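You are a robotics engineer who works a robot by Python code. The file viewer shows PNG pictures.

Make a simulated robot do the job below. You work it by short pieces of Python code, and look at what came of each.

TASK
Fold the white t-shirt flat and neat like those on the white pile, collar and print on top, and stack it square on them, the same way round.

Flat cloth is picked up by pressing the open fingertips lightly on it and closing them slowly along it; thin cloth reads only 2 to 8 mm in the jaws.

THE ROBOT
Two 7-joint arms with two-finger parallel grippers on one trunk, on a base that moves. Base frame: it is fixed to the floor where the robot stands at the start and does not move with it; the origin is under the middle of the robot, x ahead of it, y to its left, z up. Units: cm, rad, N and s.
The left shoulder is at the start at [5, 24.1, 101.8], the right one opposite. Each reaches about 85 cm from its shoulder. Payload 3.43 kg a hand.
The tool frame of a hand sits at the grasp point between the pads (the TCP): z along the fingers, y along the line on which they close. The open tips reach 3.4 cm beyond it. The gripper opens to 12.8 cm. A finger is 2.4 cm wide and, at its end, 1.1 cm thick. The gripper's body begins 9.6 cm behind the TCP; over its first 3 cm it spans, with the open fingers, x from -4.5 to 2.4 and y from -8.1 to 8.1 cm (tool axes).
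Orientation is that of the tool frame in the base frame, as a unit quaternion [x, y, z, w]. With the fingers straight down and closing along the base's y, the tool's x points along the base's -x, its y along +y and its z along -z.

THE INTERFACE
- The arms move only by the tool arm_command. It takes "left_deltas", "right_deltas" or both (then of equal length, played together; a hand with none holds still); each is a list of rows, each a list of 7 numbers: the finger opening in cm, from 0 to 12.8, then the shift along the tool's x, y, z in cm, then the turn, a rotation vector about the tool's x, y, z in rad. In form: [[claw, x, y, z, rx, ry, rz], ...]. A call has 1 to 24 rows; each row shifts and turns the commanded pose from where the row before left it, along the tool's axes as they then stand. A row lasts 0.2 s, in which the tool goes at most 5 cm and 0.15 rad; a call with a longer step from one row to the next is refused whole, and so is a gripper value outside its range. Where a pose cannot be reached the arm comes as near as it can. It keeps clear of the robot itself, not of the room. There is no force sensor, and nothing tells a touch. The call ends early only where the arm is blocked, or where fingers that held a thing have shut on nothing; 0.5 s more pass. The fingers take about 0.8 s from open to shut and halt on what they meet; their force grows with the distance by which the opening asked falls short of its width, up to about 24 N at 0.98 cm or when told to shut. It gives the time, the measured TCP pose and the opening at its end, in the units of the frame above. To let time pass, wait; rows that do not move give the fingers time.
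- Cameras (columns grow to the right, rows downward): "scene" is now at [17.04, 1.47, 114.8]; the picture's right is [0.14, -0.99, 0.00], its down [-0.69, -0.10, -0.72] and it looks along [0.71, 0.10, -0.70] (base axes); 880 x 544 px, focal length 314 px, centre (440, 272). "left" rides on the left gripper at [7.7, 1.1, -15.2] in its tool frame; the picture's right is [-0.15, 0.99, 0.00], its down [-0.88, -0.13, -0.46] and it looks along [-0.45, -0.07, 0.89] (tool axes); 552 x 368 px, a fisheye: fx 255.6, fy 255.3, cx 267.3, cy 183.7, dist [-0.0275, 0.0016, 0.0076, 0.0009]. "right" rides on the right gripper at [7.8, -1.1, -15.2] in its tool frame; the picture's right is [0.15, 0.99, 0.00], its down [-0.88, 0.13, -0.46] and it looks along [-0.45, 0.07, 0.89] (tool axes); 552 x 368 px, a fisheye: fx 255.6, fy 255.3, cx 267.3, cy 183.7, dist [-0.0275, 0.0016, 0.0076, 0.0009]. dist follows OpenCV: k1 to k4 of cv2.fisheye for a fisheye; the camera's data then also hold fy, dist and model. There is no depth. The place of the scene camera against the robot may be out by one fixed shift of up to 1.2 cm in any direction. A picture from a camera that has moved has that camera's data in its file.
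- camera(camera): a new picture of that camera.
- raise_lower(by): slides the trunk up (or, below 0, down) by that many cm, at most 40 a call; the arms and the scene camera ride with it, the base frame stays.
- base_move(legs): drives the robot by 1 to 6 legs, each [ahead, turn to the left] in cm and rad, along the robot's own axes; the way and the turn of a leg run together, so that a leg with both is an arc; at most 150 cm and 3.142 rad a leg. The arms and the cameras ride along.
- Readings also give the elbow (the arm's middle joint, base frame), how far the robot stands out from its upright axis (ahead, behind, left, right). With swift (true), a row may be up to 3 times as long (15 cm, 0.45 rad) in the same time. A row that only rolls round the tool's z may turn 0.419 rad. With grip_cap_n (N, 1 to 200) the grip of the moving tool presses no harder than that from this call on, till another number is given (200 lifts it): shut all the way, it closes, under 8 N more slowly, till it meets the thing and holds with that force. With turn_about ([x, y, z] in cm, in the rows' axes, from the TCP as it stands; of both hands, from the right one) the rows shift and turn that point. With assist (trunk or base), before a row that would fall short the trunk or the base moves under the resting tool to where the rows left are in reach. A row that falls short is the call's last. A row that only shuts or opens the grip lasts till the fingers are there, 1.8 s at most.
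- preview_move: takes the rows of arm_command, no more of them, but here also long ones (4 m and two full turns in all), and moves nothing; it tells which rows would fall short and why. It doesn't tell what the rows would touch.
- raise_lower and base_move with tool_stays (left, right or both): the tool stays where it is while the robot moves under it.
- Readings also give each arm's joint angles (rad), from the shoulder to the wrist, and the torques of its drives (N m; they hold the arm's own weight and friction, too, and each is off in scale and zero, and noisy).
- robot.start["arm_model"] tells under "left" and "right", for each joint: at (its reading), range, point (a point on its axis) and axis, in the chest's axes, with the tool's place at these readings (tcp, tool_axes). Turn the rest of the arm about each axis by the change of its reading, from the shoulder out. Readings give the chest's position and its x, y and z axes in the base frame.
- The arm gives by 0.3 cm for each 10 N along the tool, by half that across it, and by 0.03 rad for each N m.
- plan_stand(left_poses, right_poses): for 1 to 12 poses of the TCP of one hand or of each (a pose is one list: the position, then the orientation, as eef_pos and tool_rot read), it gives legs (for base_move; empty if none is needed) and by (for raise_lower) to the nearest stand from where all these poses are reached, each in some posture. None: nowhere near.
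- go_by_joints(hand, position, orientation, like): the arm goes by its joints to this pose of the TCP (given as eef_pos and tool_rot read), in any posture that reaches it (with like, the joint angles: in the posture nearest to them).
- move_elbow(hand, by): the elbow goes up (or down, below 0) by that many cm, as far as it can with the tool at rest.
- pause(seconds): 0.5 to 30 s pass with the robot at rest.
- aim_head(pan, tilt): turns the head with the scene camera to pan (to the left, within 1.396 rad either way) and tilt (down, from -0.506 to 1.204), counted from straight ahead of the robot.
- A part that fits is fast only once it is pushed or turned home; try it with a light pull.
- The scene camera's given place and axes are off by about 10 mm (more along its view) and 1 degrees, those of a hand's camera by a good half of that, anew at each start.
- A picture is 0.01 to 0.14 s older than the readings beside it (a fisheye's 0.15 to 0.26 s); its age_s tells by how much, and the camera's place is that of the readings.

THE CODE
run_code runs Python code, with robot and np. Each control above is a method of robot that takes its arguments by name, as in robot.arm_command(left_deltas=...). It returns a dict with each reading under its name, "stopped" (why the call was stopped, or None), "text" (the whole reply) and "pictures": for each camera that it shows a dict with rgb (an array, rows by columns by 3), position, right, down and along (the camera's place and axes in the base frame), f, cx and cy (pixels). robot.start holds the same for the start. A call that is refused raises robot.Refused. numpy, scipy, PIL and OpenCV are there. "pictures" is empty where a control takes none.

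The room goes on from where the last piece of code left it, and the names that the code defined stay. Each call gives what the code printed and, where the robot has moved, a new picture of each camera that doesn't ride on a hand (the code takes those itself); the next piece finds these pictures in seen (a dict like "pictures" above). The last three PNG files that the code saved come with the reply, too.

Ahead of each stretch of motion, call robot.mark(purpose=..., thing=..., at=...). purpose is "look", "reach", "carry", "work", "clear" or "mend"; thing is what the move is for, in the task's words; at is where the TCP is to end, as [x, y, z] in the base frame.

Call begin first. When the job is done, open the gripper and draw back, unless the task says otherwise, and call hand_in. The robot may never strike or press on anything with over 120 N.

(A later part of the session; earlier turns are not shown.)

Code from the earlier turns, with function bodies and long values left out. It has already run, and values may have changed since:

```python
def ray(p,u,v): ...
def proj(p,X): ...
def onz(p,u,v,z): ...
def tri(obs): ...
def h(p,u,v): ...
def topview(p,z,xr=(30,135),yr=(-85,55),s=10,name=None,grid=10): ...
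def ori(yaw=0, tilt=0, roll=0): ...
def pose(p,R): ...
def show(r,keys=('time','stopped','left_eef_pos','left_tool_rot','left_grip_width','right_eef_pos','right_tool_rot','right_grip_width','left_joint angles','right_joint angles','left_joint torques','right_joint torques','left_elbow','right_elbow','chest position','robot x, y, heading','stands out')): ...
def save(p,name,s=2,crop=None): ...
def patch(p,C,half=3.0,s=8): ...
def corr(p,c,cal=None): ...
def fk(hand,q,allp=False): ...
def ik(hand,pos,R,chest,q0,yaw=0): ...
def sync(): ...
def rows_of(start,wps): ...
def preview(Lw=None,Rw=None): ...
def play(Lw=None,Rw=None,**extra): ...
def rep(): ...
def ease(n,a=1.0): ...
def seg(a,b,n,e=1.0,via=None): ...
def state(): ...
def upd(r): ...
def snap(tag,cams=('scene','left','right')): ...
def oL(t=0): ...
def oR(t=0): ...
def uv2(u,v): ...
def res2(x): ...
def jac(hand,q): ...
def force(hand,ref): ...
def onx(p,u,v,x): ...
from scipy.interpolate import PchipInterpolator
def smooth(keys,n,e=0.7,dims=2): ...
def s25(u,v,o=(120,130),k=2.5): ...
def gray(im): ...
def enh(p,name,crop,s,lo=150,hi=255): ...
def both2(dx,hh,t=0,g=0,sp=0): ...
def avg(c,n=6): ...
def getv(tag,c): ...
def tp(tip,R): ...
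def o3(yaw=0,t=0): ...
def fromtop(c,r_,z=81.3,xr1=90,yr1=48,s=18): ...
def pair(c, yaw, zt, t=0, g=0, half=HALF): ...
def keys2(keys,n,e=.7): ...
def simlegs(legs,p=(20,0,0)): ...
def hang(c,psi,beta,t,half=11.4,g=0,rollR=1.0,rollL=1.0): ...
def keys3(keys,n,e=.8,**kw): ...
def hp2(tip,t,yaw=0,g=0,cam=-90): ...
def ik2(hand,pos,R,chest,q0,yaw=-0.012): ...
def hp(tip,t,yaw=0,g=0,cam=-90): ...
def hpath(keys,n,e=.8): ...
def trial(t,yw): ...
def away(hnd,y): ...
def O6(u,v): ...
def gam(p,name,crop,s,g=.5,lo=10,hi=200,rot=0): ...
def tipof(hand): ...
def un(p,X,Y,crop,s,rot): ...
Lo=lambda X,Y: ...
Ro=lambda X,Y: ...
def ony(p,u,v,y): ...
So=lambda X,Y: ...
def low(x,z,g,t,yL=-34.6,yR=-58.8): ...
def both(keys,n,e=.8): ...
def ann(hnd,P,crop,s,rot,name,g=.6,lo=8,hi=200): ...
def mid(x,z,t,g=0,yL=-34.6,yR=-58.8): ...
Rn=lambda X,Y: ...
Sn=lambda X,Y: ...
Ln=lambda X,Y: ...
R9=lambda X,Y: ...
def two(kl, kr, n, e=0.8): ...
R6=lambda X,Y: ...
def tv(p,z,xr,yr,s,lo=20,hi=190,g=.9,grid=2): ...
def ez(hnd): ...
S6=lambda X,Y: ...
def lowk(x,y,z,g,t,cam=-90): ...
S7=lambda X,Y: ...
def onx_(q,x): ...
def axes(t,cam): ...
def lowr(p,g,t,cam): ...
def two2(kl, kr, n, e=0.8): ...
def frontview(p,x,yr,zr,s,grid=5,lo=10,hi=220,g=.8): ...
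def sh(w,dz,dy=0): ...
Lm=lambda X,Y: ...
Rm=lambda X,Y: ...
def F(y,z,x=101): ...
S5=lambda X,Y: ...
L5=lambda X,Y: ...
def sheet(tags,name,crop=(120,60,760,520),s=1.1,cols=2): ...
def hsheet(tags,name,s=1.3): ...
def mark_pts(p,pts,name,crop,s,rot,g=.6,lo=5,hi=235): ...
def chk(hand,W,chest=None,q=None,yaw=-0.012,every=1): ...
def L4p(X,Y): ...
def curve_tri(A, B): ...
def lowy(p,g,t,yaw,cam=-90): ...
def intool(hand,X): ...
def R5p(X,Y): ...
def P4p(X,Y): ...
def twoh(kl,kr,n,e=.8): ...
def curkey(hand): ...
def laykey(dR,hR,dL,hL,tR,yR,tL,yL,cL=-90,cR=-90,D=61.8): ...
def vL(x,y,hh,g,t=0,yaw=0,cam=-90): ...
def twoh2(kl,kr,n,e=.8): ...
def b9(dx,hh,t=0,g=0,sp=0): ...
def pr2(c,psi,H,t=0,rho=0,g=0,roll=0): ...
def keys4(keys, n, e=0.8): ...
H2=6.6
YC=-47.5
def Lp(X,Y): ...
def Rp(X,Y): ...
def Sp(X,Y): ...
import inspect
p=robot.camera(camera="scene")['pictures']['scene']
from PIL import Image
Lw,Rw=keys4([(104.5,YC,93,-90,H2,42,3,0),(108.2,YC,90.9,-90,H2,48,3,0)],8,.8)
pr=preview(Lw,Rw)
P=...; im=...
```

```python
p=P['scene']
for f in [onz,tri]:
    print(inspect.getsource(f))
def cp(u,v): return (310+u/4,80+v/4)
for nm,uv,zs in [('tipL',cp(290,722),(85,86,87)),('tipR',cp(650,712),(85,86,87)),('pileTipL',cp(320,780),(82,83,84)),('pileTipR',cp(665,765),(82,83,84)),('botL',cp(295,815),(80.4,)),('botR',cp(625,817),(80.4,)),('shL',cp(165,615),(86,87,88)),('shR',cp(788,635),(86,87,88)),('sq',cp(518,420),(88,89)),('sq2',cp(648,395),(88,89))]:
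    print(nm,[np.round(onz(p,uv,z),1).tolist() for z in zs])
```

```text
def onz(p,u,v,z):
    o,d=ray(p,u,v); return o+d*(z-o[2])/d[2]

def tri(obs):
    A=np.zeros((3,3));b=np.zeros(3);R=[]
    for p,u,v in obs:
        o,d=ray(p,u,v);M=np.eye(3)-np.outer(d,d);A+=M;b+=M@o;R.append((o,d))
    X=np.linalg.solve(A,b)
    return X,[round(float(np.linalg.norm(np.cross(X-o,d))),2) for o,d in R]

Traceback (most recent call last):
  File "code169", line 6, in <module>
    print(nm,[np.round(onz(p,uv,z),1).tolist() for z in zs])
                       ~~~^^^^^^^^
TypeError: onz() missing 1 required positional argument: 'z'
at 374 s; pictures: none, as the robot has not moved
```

```python
for nm,uv,zs in [('tipL',cp(290,722),(85,86,87)),('tipR',cp(650,712),(85,86,87)),('pileTipL',cp(320,780),(82,83,84)),('pileTipR',cp(665,765),(82,83,84)),('botL',cp(295,815),(80.4,)),('botR',cp(625,817),(80.4,)),('shL',cp(165,615),(86,87,88)),('shR',cp(788,635),(86,87,88)),('sq',cp(518,420),(88,89)),('sq2',cp(648,395),(88,89))]:
    print(nm,[np.round(onz(p,uv[0],uv[1],z),1).tolist() for z in zs])
# hand cam crops
gam(P['left'],'/tmp/l.png',(120,30,360,240),4,g=.8,lo=10,hi=230)
gam(P['right'],'/tmp/r.png',(190,30,470,240),4,g=.8,lo=10,hi=230)
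A=avg('scene',6)
gam(A,'/tmp/a.png',(335,190,525,300),7,g=.7,lo=20,hi=210)
```

```text
tipL [[76.6, -38.9, 85.0], [75.8, -39.1, 86.0], [74.9, -39.3, 87.0]]
tipR [[76.6, -54.3, 85.0], [75.7, -54.1, 86.0], [74.9, -53.9, 87.0]]
pileTipL [[75.7, -39.9, 82.0], [75.0, -40.0, 83.0], [74.2, -40.2, 84.0]]
pileTipR [[76.0, -55.1, 82.0], [75.2, -54.9, 83.0], [74.5, -54.8, 84.0]]
botL [[75.0, -38.6, 80.4]]
botR [[74.3, -53.3, 80.4]]
shL [[82.2, -33.1, 86.0], [81.2, -33.5, 87.0], [80.2, -33.9, 88.0]]
shR [[79.9, -60.6, 86.0], [78.9, -60.3, 87.0], [78.0, -59.9, 88.0]]
sq [[92.7, -49.2, 88.0], [91.4, -49.2, 89.0]]
sq2 [[94.4, -55.7, 88.0], [93.1, -55.5, 89.0]]
at 374 s; pictures: l.png, r.png, a.png
```

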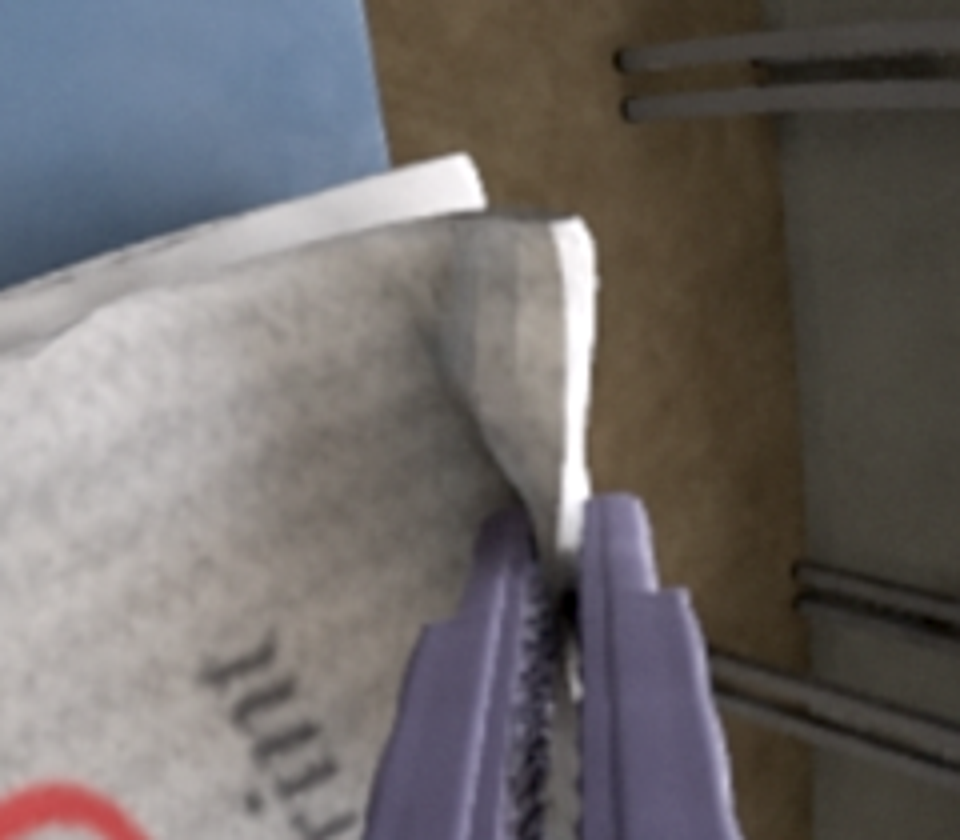

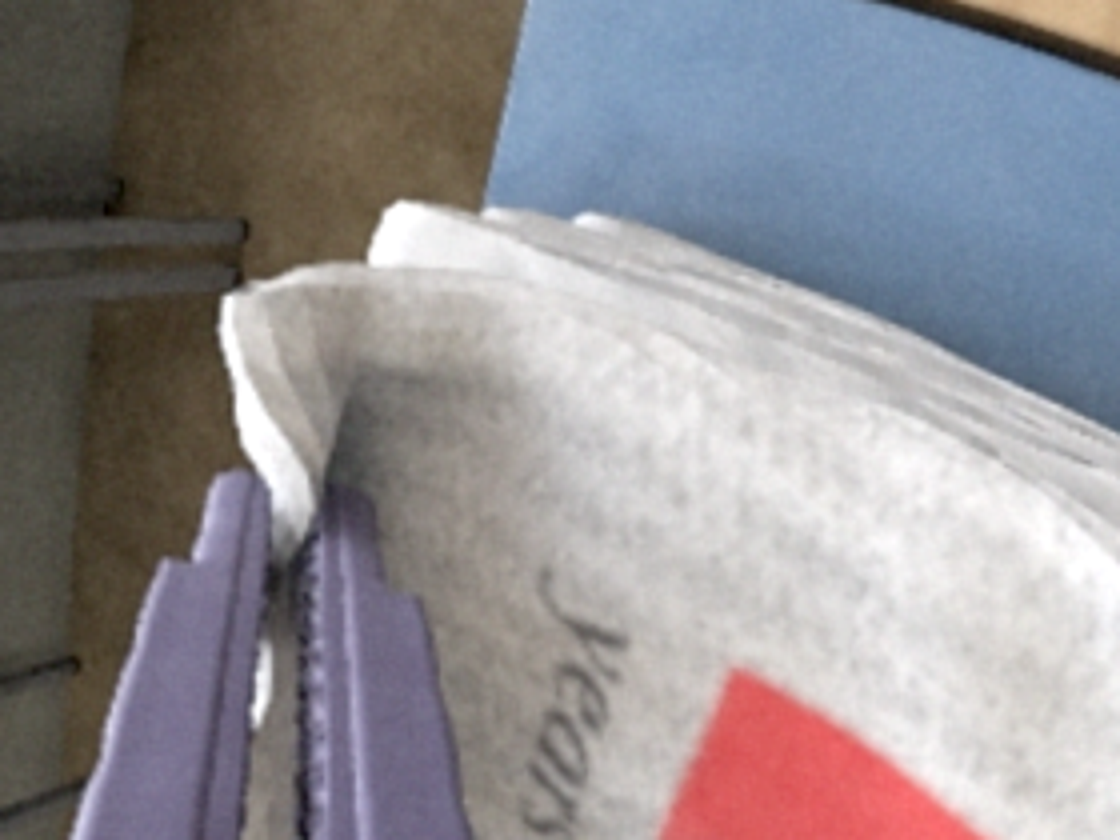

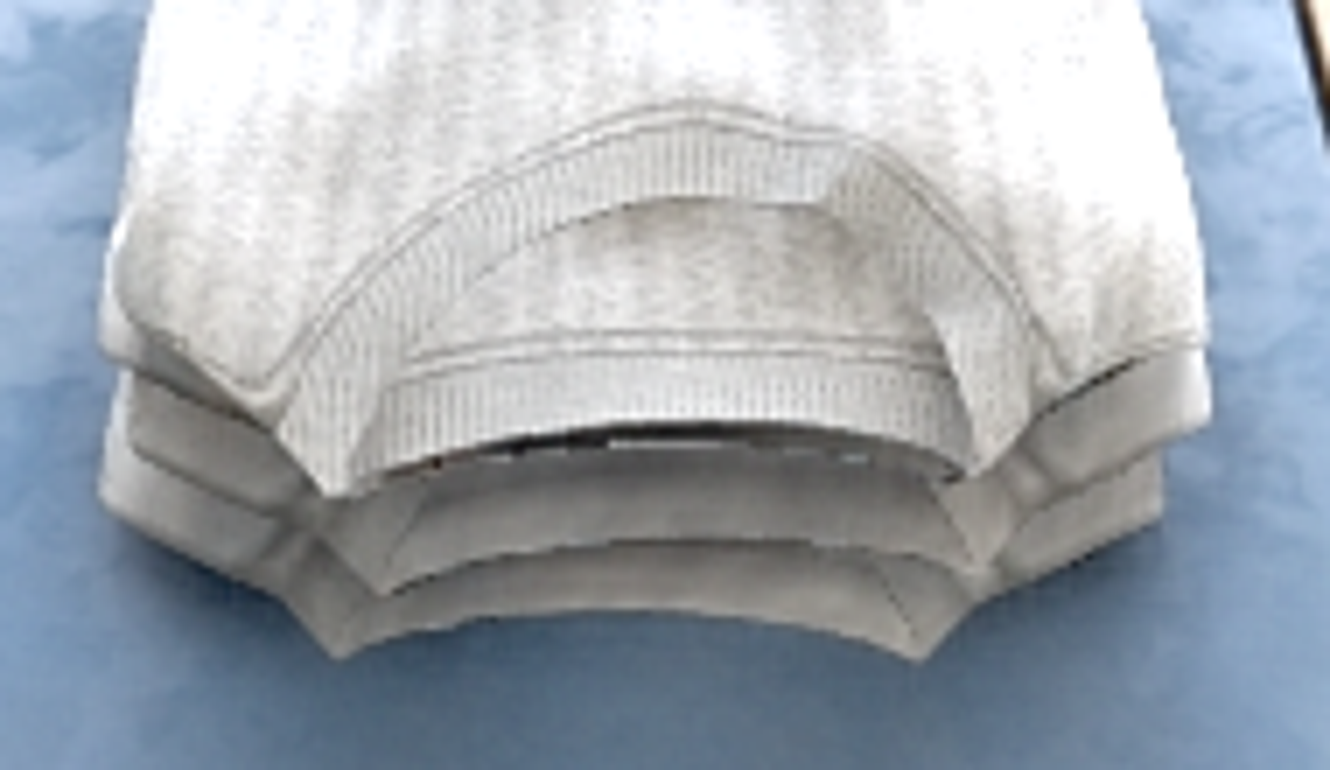

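```python
K=[((108.2,90.9),48,2.6),
   ((108.6,91.4),49,3.6),
   ((109.2,92.1),50.5,4.6),
   ((109.9,93.0),52,5.0),
   ((110.5,94.0),53.5,5.0),
   ((110.8,95.2),54.5,5.0),
   ((110.7,96.5),54.5,5.0),
   ((110.2,97.6),54,5.0)]
W=[pr2((x,YC,z),-90,H2,t,3,g) for (x,z),t,g in K]
Lw=[w[0] for w in W]; Rw=[w[1] for w in W]
pr=preview(Lw,Rw)
for (p_,R_,g_) in Lw:
    print(np.round(np.array(p_)+R_.apply([0,-g_/2,3.4]),1),np.round(np.array(p_)+R_.apply([0,-g_/2-1.1,3.4]),1),np.round(np.array(p_)+R_.apply([2.4,-8.1,-9.6]),1))
if 'every row is in reach' in pr['text']:
    robot.mark(purpose="clear",thing="folded white t-shirt on the white pile",at=[float(v) for v in Rw[-1][0]])
    play(Lw,Rw); rep()
    P=snap('released')
    gam(P['scene'],'/tmp/a.png',(310,80,560,320),4,g=.9,lo=10,hi=230)
    im=np.concatenate([P['left']['rgb'],P['right']['rgb']],axis=1)
    Image.fromarray(im).resize((im.shape[1]*3//2,im.shape[0]*3//2),Image.BICUBIC).save('/tmp/b.png')
```

```text
every row is in reach
[107.3 -40.9  89.9] [106.6 -40.9  89.1] [ 93.2 -37.8  93.5]
[107.4 -40.9  90. ] [106.7 -40.9  89.2] [ 93.6 -37.8  93.7]
[107.7 -40.9  90.3] [107.  -40.9  89.5] [ 94.1 -37.8  94. ]
[108.4 -40.9  91. ] [107.7 -40.9  90.2] [ 94.8 -37.8  94.5]
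[109.  -40.9  92. ] [108.4 -40.9  91.1] [ 95.3 -37.8  95.1]
[109.3 -40.9  93.2] [108.7 -40.9  92.3] [ 95.6 -37.8  96.1]
[109.2 -40.9  94.5] [108.6 -40.9  93.6] [ 95.5 -37.8  97.4]
[108.7 -40.9  95.6] [108.1 -40.9  94.7] [ 95.  -37.8  98.6]
left pos [107.51 -40.71  99.56] err [ 0.06  0.01 -0.04] roterr(deg) [ 0.08 -0.04  0.02] grip 5.01
   q [1.587, 0.093, -1.684, 0.7, 0.983, -0.778, -0.642] tau [20.65, 0.95, 3.35, 0.0, -0.59, 0.41, -0.02] elbow [63.2, -23.1, 115.0]
right pos [107.51 -54.21  99.46] err [ 0.06  0.07 -0.14] roterr(deg) [ 0.14 -0.18 -0.1 ] grip 5.04
   q [1.676, -0.093, -2.107, 0.494, -1.651, 0.602, 2.391] tau [16.75, 0.35, 3.12, -3.4, -0.34, -0.56, -0.11] elbow [61.1, -67.59, 116.9]
t 376.8 chest [26.27, -46.75, 114.71]
at 377 s; pictures: scene, a.png, b.png
```

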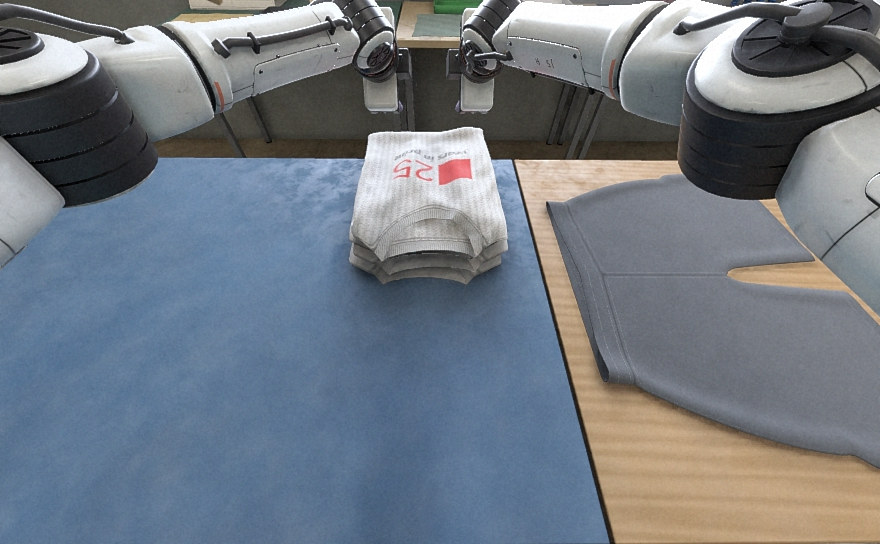

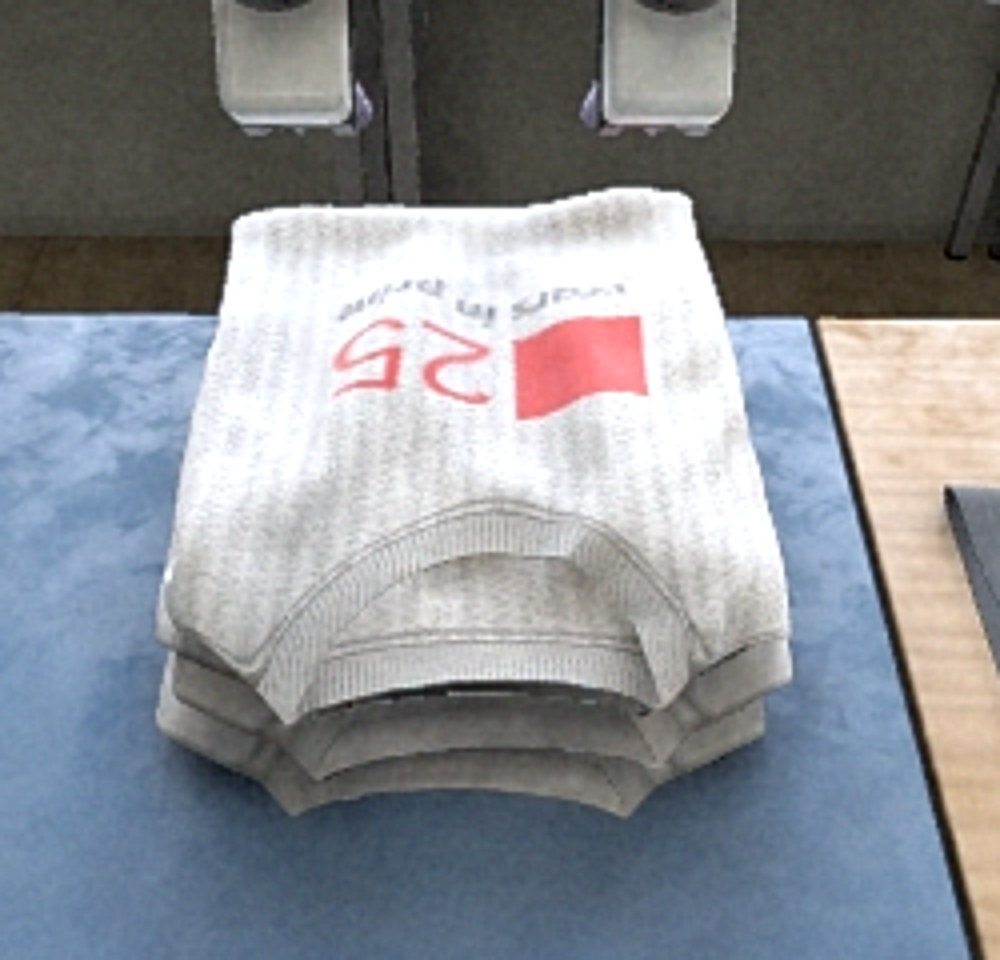

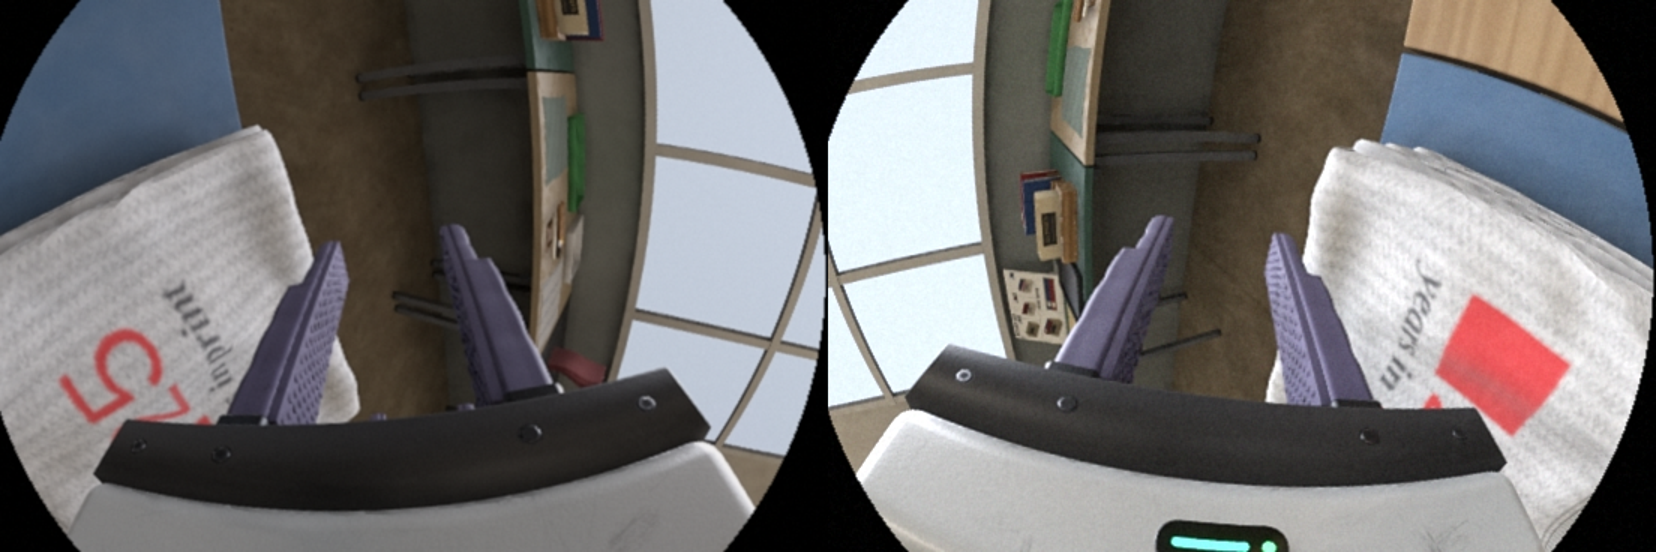

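```python
PL=avg('left',5); PR=avg('right',5); PS=avg('scene',6)
gam(PL,'/tmp/l.png',(0,60,280,310),4,g=1.2,lo=40,hi=230)
gam(PR,'/tmp/r.png',(270,60,552,310),4,g=1.3,lo=40,hi=255)
gam(PS,'/tmp/a.png',(345,110,515,210),8,g=1.6,lo=40,hi=255)
for q in (PL,PR,PS): print(q['position'])
```

```text
[ 96.71 -32.18 109.24]
[ 96.09 -62.69 108.85]
[ 42.7  -47.5  125.55]
at 377 s; pictures: l.png, r.png, a.png
```

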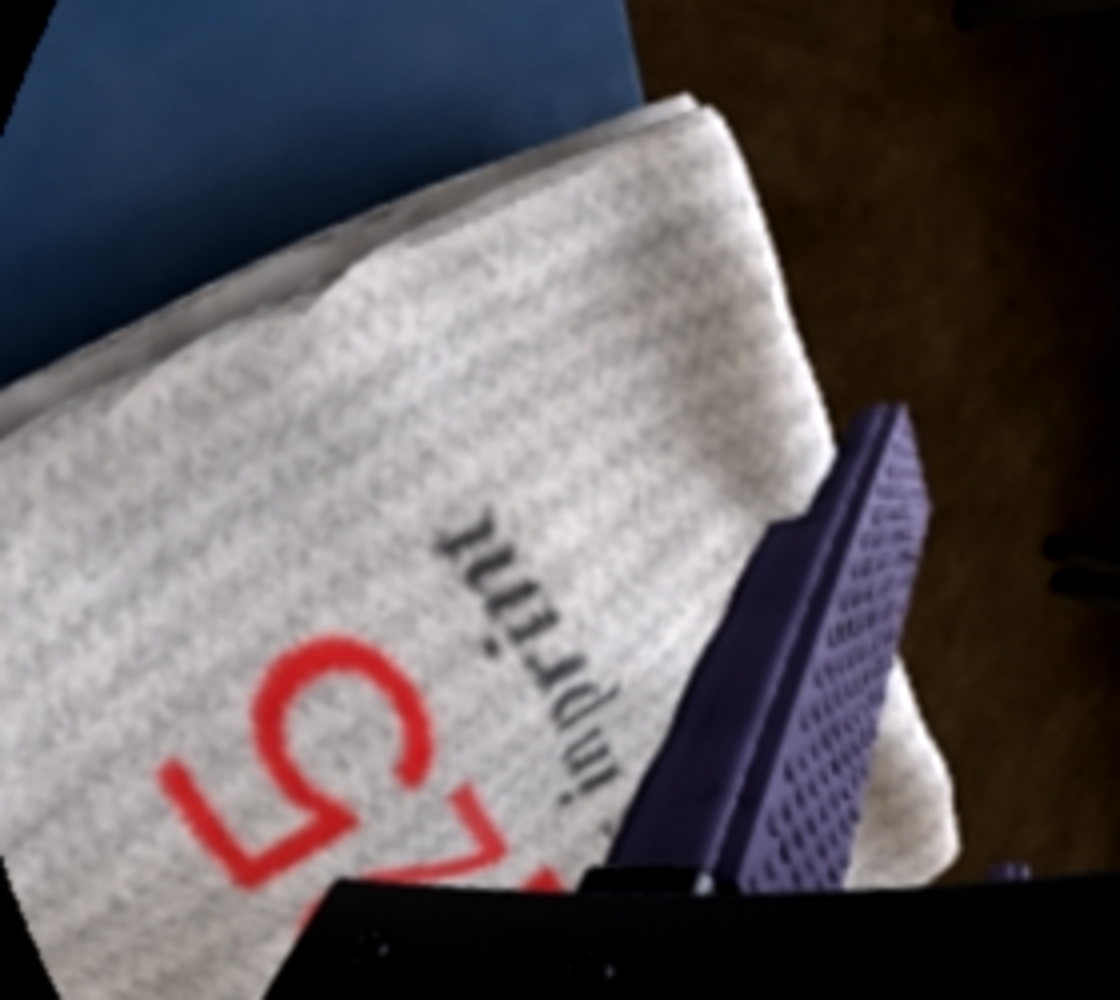

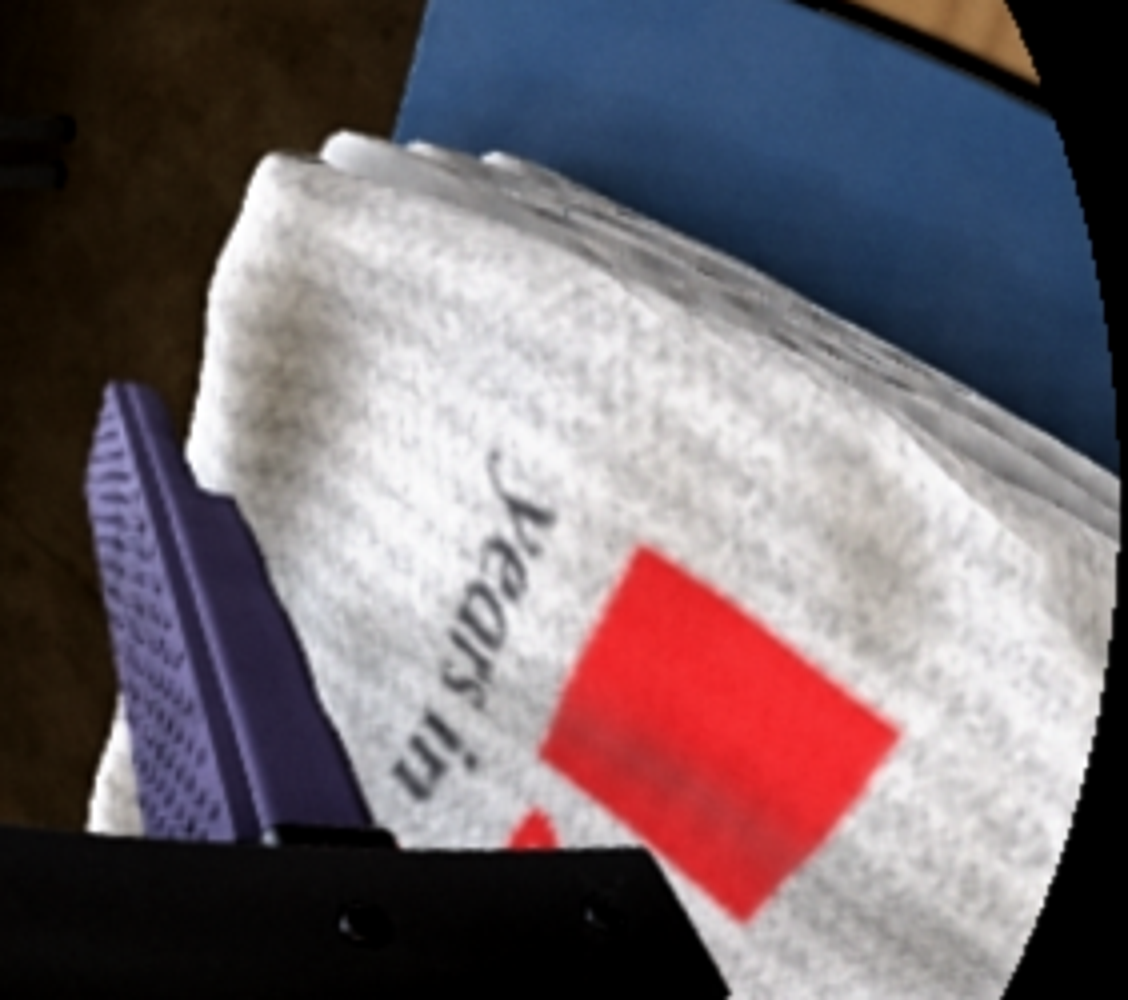

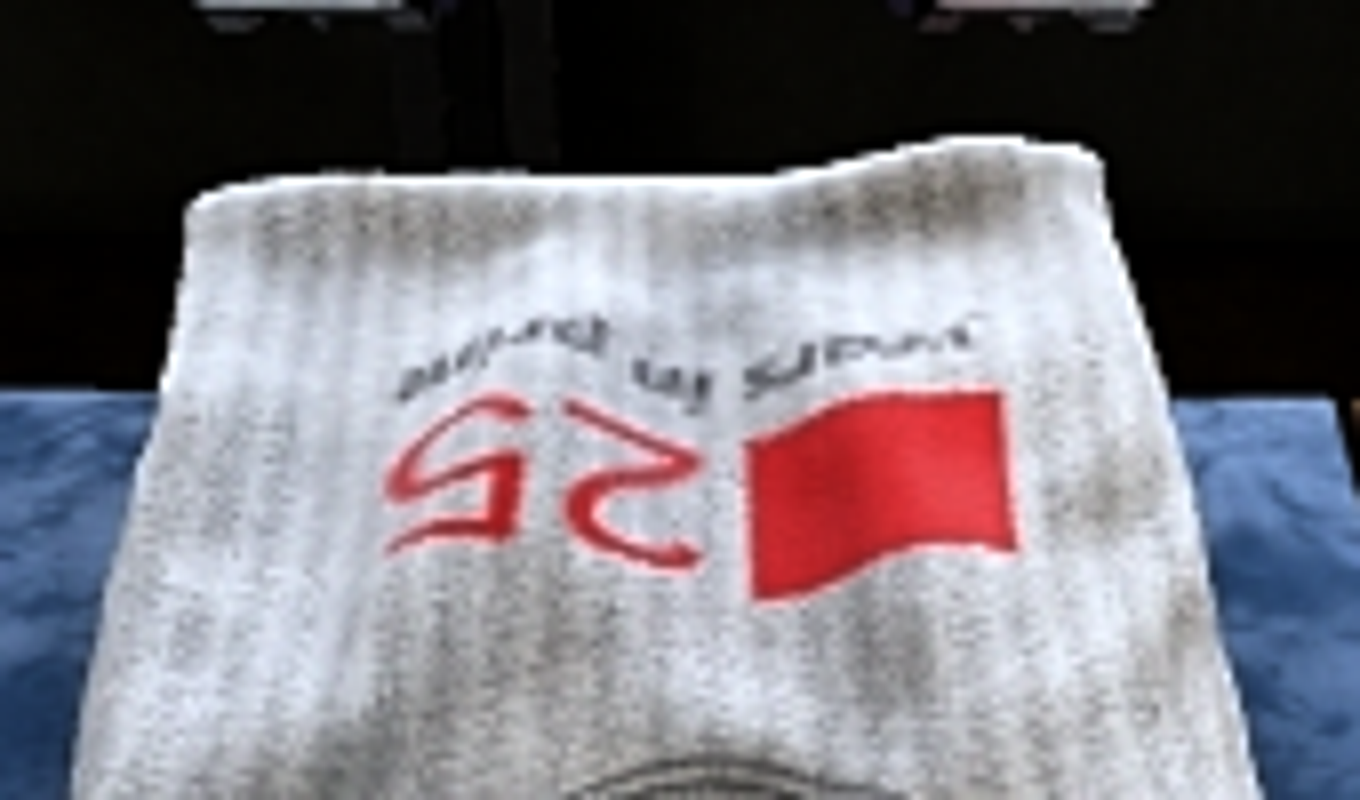

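```python
L=lambda u,v:(PL,0+u/4-.375,60+v/4-.375)
R=lambda u,v:(PR,270+u/4-.375,60+v/4-.375)
S=lambda u,v:(PS,345+u/8-.44,110+v/8-.44)
print('sq far-right',tri([R(642,545),S(1002,392)]))
print('sq near-right',tri([R(902,735),S(1018,552)]))
print('sq far-left',tri([R(540,755),S(747,442)]))
print('sq near-left',tri([R(745,922),S(752,602)]))
print('5 end',tri([L(163,768),S(388,550)]))
print('5 corner',tri([L(248,888),S(516,540)]))
print('2 end',tri([L(455,790),S(566,405)]))
print('cornerL',tri([L(712,108),S(188,208)]))
print('cornerR',tri([R(268,155),S(1100,160)]), tri([R(268,155),L(958,855)]))
Sedge=[S(188,208),S(230,186),S(300,176),S(450,174),S(600,178),S(740,178),S(830,165),S(900,148),S(960,137),S(1030,139),S(1100,155)]
print(curve_tri([R(240,205),R(215,270),R(205,340),R(195,420)],Sedge))
print(curve_tri([L(740,160),L(765,230),L(790,320),L(830,440),L(905,670),L(935,740),L(952,790)],Sedge))
```

```text
sq far-right (array([ 99.45, -55.5 ,  89.28]), [0.06, 0.06])
sq near-right (array([ 92.76, -55.33,  89.3 ]), [0.01, 0.01])
sq far-left (array([ 99.46, -49.12,  87.84]), [0.01, 0.01])
sq near-left (array([ 92.77, -49.07,  87.93]), [0.0, 0.0])
5 end (array([ 93.22, -40.49,  89.18]), [0.03, 0.03])
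5 corner (array([ 93.16, -43.54,  89.48]), [0.04, 0.04])
2 end (array([ 98.4 , -44.62,  89.66]), [0.04, 0.04])
cornerL (array([111.33, -33.73,  87.77]), [0.22, 0.22])
cornerR (array([111.41, -59.35,  88.93]), [0.05, 0.05]) (array([111.22, -59.37,  89.34]), [0.07, 0.07])
[([111.7, -57.9, 89.2], 0.01), ([112.0, -56.1, 89.3], 0.01), ([111.9, -54.2, 89.1], 0.01), ([112.0, -51.6, 88.4], 0.01)]
[([111.6, -35.4, 88.2], 0.0), ([111.8, -37.3, 88.3], 0.01), ([111.8, -39.8, 88.3], 0.01), ([112.4, -43.7, 87.9], 0.01), ([112.4, -51.9, 88.3], 0.0), ([112.2, -54.5, 89.0], 0.0), ([112.1, -56.8, 89.2], 0.0)]
at 377 s; pictures: none, as the robot has not moved
```

```python
keys=np.array([(110.2,97.6,H2,54),(103,100.8,10,47),(92,102.5,18,36),(80,103,25,25)],float)
d=np.r_[0,np.cumsum(np.linalg.norm(np.diff(keys[:,:3],axis=0),axis=1))]
Pp=PchipInterpolator(d/d[-1],keys)(np.minimum(ease(13,.8),1))
W=[pr2((k[0],YC,k[1]),-90,k[2],k[3],3,5.0+min(1,(i+1)/6)*2) for i,k in enumerate(Pp)]
Lw=[w[0] for w in W]; Rw=[w[1] for w in W]
pr=preview(Lw,Rw)
if 'every row is in reach' in pr['text']:
    robot.mark(purpose="clear",thing="folded white t-shirt on the white pile",at=[float(v) for v in Rw[-1][0]])
    play(Lw,Rw); rep()
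    P=snap('clear')
    gam(P['scene'],'/tmp/a.png',(310,80,560,320),4,g=.9,lo=10,hi=240)
    im=np.concatenate([P['left']['rgb'],P['right']['rgb']],axis=1)
    Image.fromarray(im).resize((im.shape[1]*3//2,im.shape[0]*3//2),Image.BICUBIC).save('/tmp/b.png')
```

```text
every row is in reach
left pos [ 78.57 -22.28 106.08] err [0.   0.04 0.  ] roterr(deg) [-0.07 -0.08 -0.01] grip 7.02
   q [1.937, 1.014, -1.604, 1.904, 1.527, -1.464, -0.646] tau [12.63, -1.75, 5.45, -1.37, -0.24, 0.2, -0.1] elbow [50.0, 1.8, 121.0]
right pos [ 78.56 -72.64 106.03] err [-0.01  0.04 -0.05] roterr(deg) [ 0.31 -0.    0.07] grip 7.04
   q [2.365, 0.833, -2.194, 1.827, -1.363, 1.121, 2.403] tau [9.04, -4.06, 6.18, -3.07, -0.1, -0.21, -0.21] elbow [45.8, -93.5, 129.5]
t 379.8 chest [26.26, -46.74, 114.61]
at 380 s; pictures: scene, a.png, b.png
```

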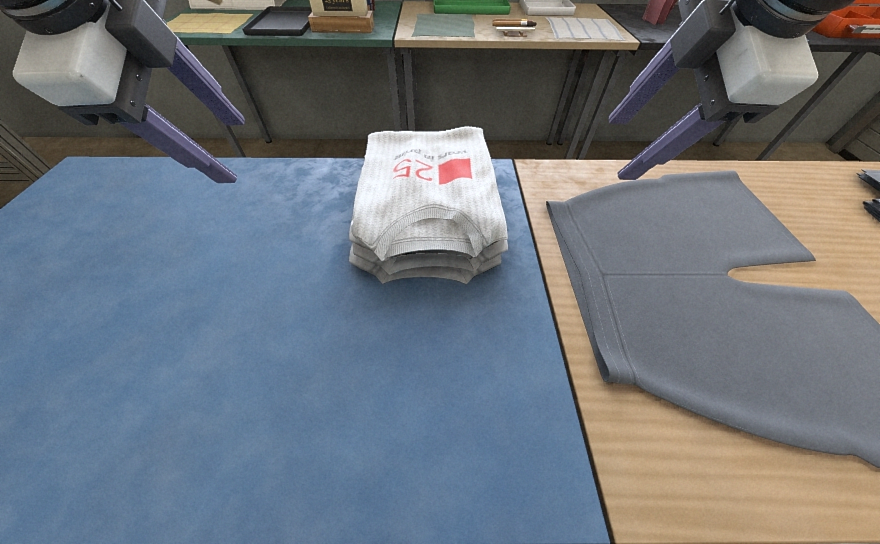

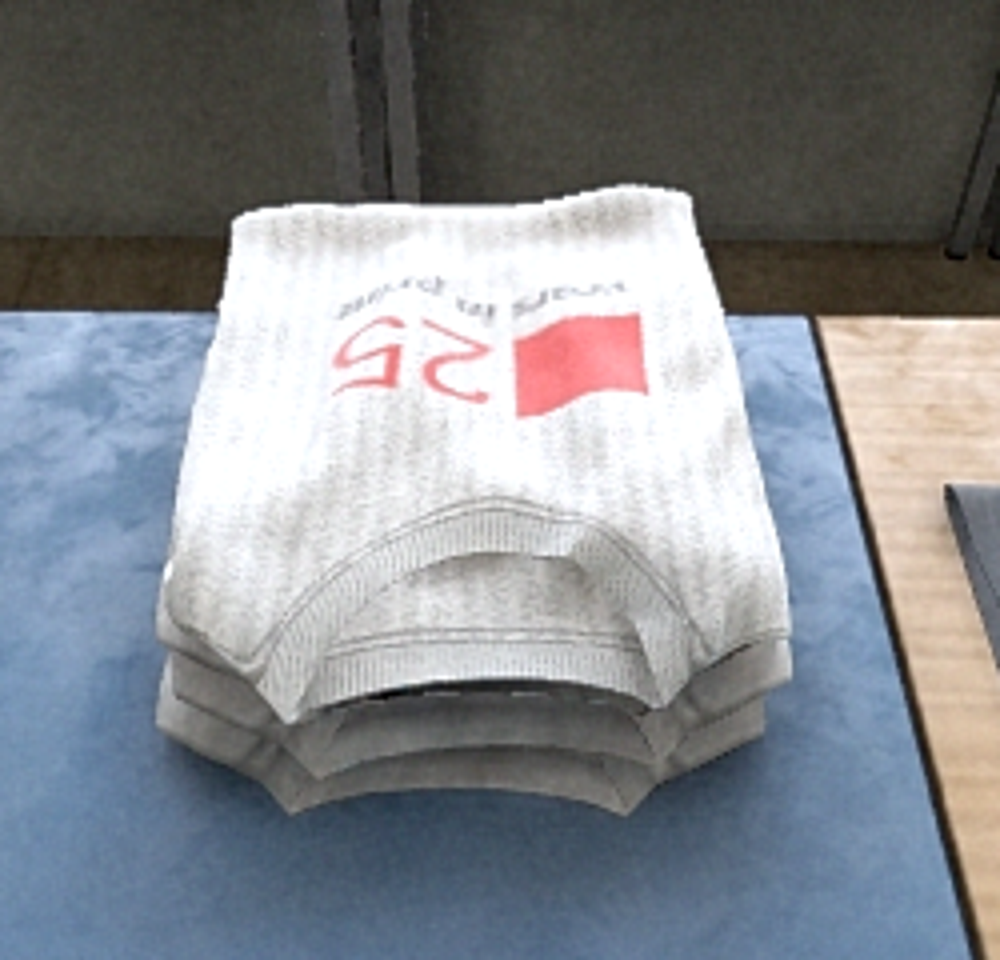

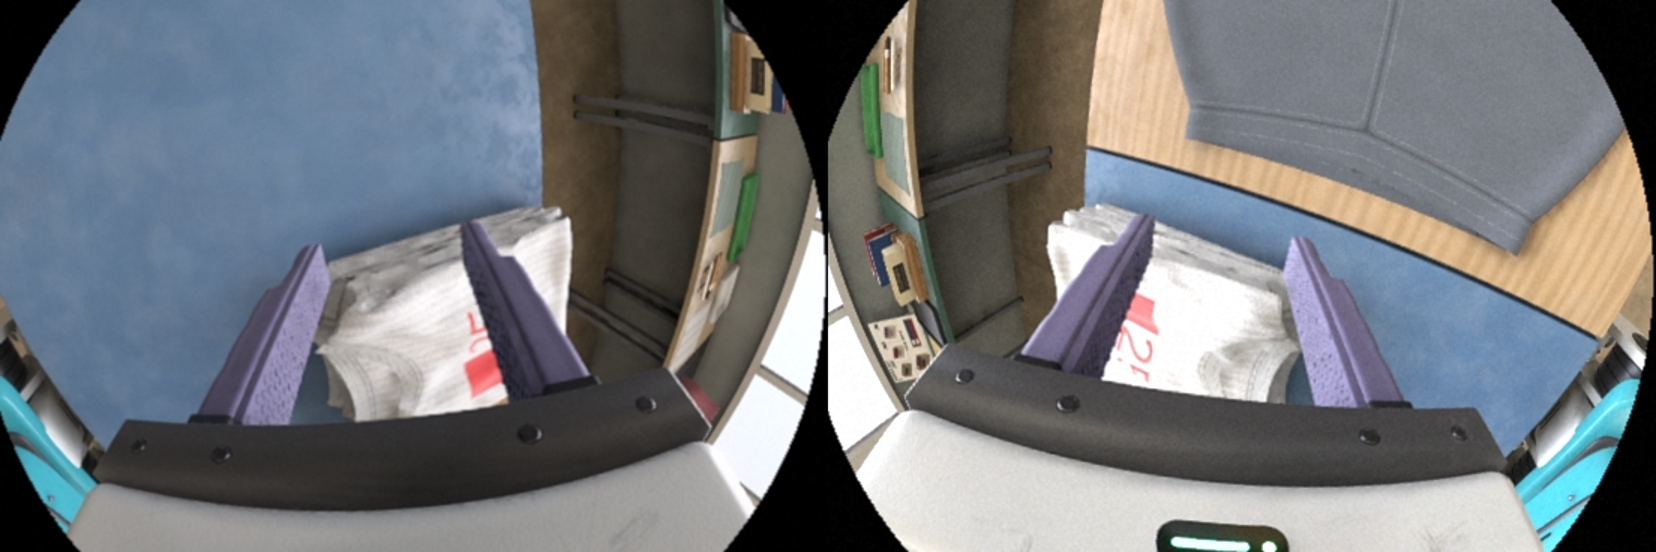

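```python
PL=avg('left',6); PR=avg('right',6); PS=avg('scene',6)
gam(PL,'/tmp/l.png',(190,120,400,290),6,g=1.1,lo=30,hi=245)
gam(PR,'/tmp/r.png',(130,120,340,290),6,g=1.2,lo=30,hi=255)
t=tv(PS,88.3,(68,118),(-68,-26),20,lo=20,hi=255,g=1.1,grid=5)
print(type(t))
(t if hasattr(t,'save') else Image.fromarray(t)).save('/tmp/a.png')
for nm,uv,z in [('botL',cp(293,812),80.4),('botR',cp(624,816),80.4),('tipL',cp(290,722),86),('tipR',cp(652,712),86)]:
    print(nm,np.round(onz(PS,uv[0],uv[1],z),1))
```

```text
<class 'numpy.ndarray'>
botL [ 75.1 -38.9  80.4]
botR [ 74.6 -53.5  80.4]
tipL [ 75.6 -39.5  86. ]
tipR [ 75.8 -54.3  86. ]
at 380 s; pictures: l.png, r.png, a.png
```

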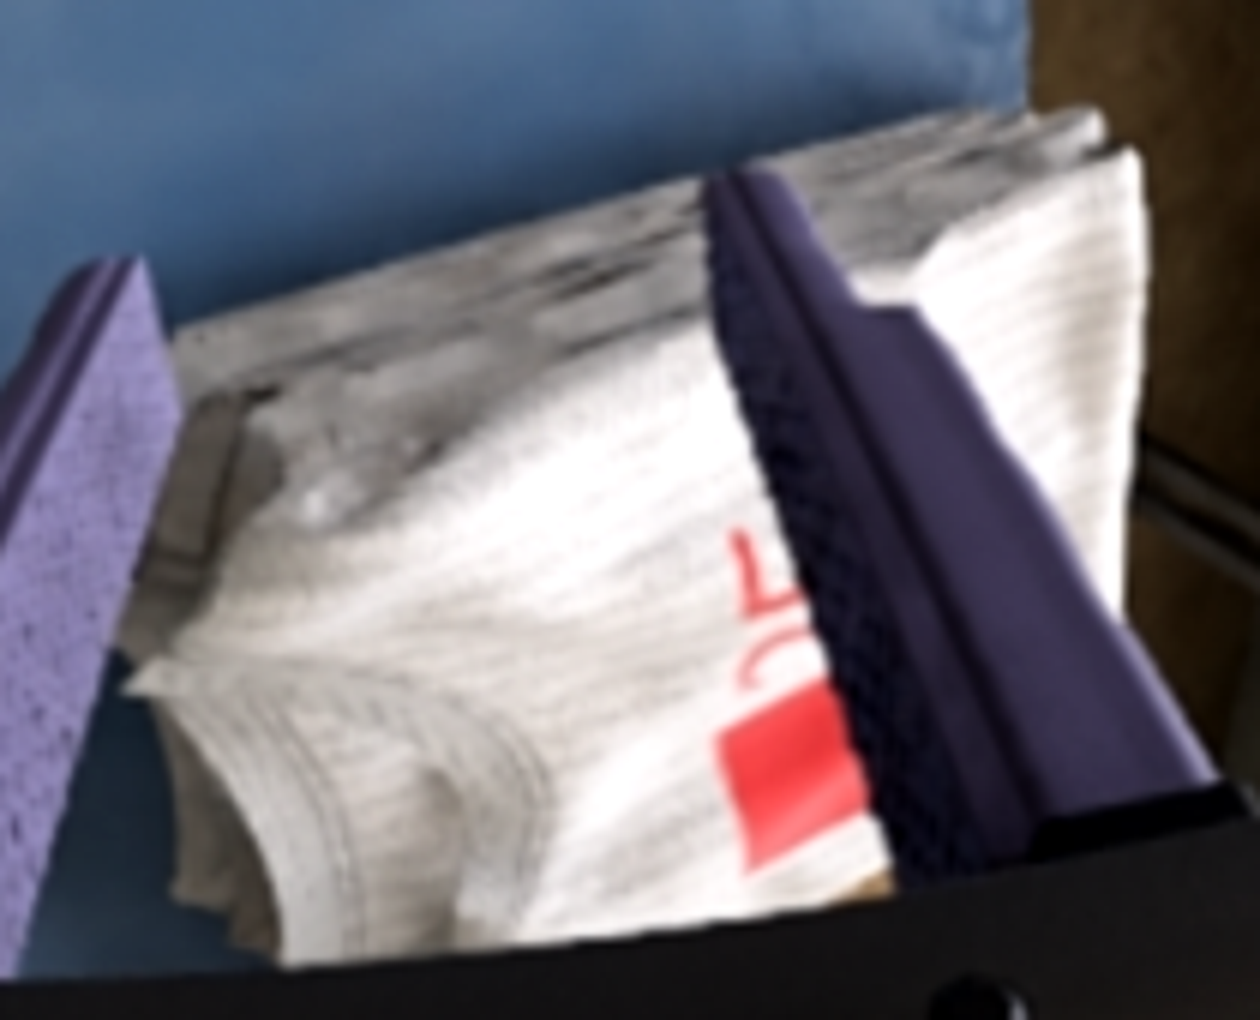

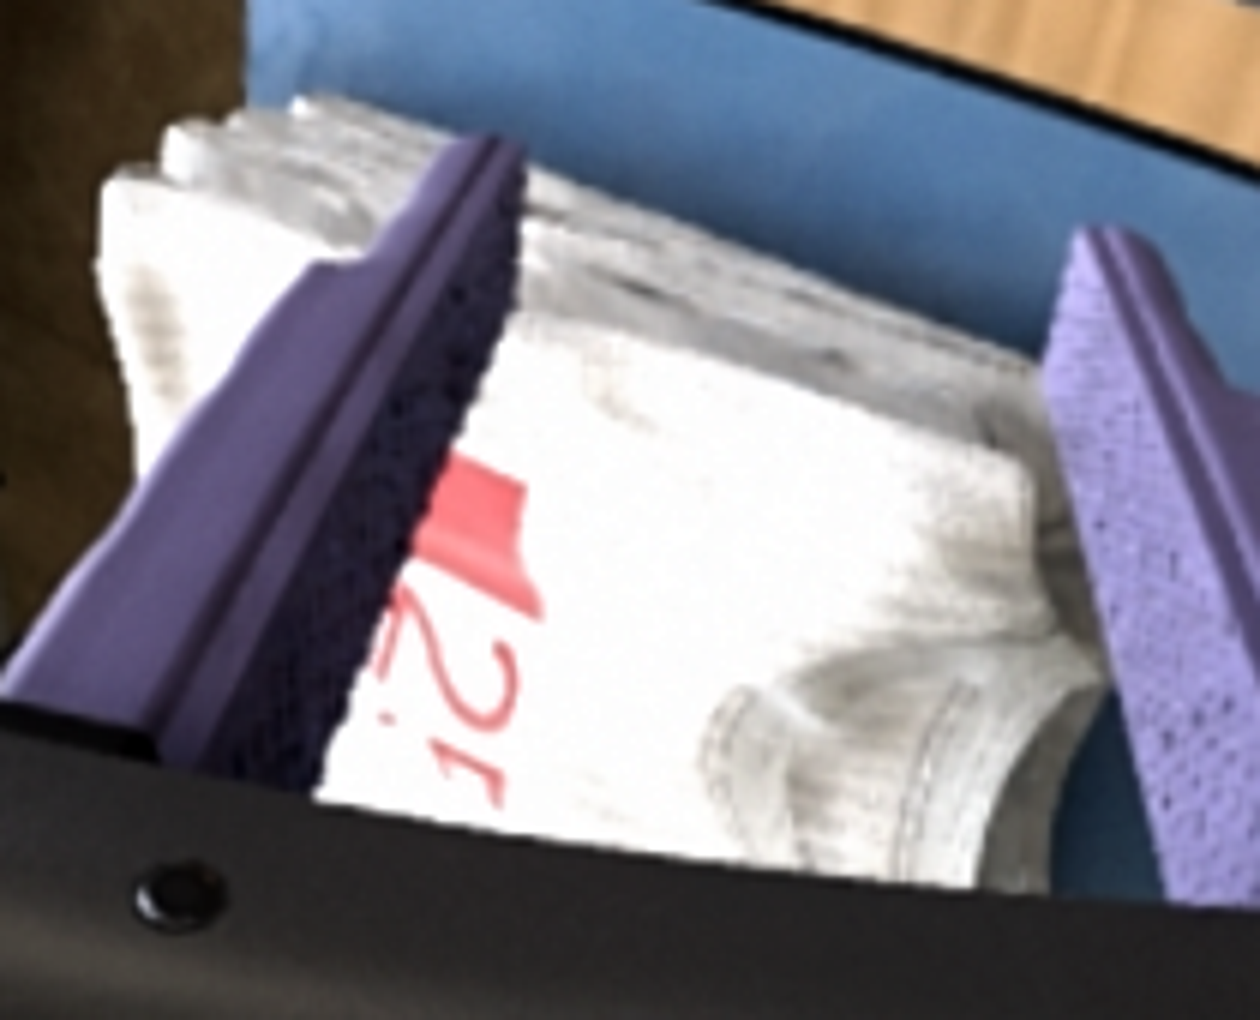

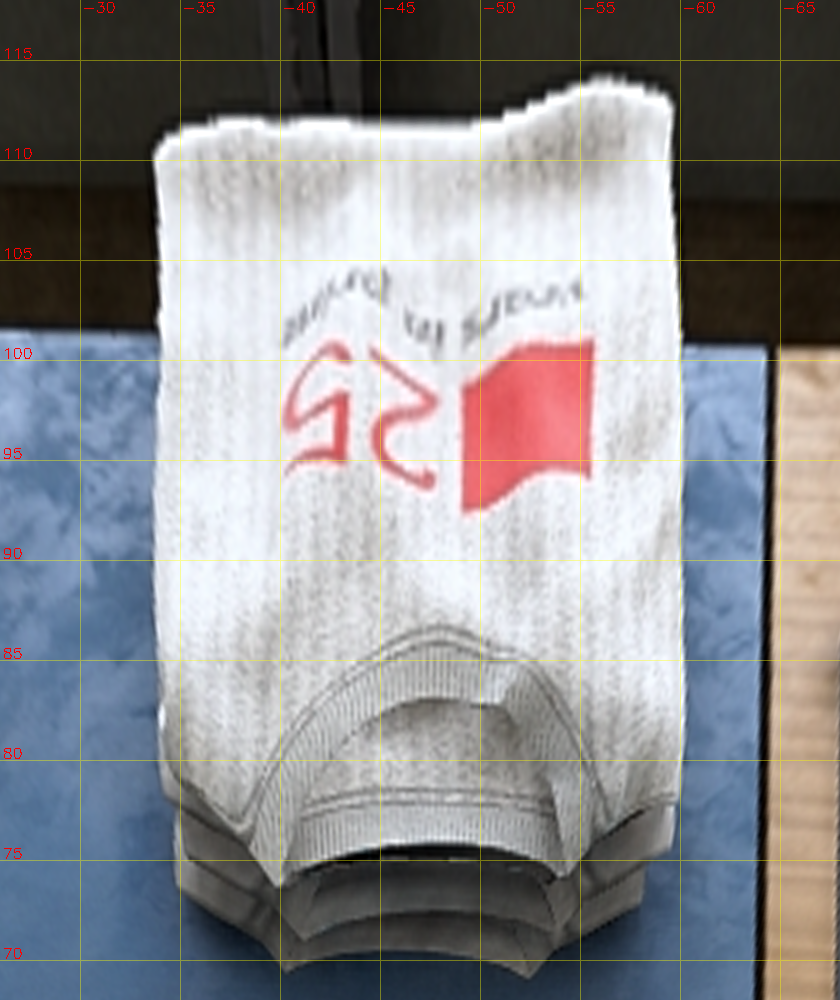

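Request:
hand_in()

```text
Handed in.
```

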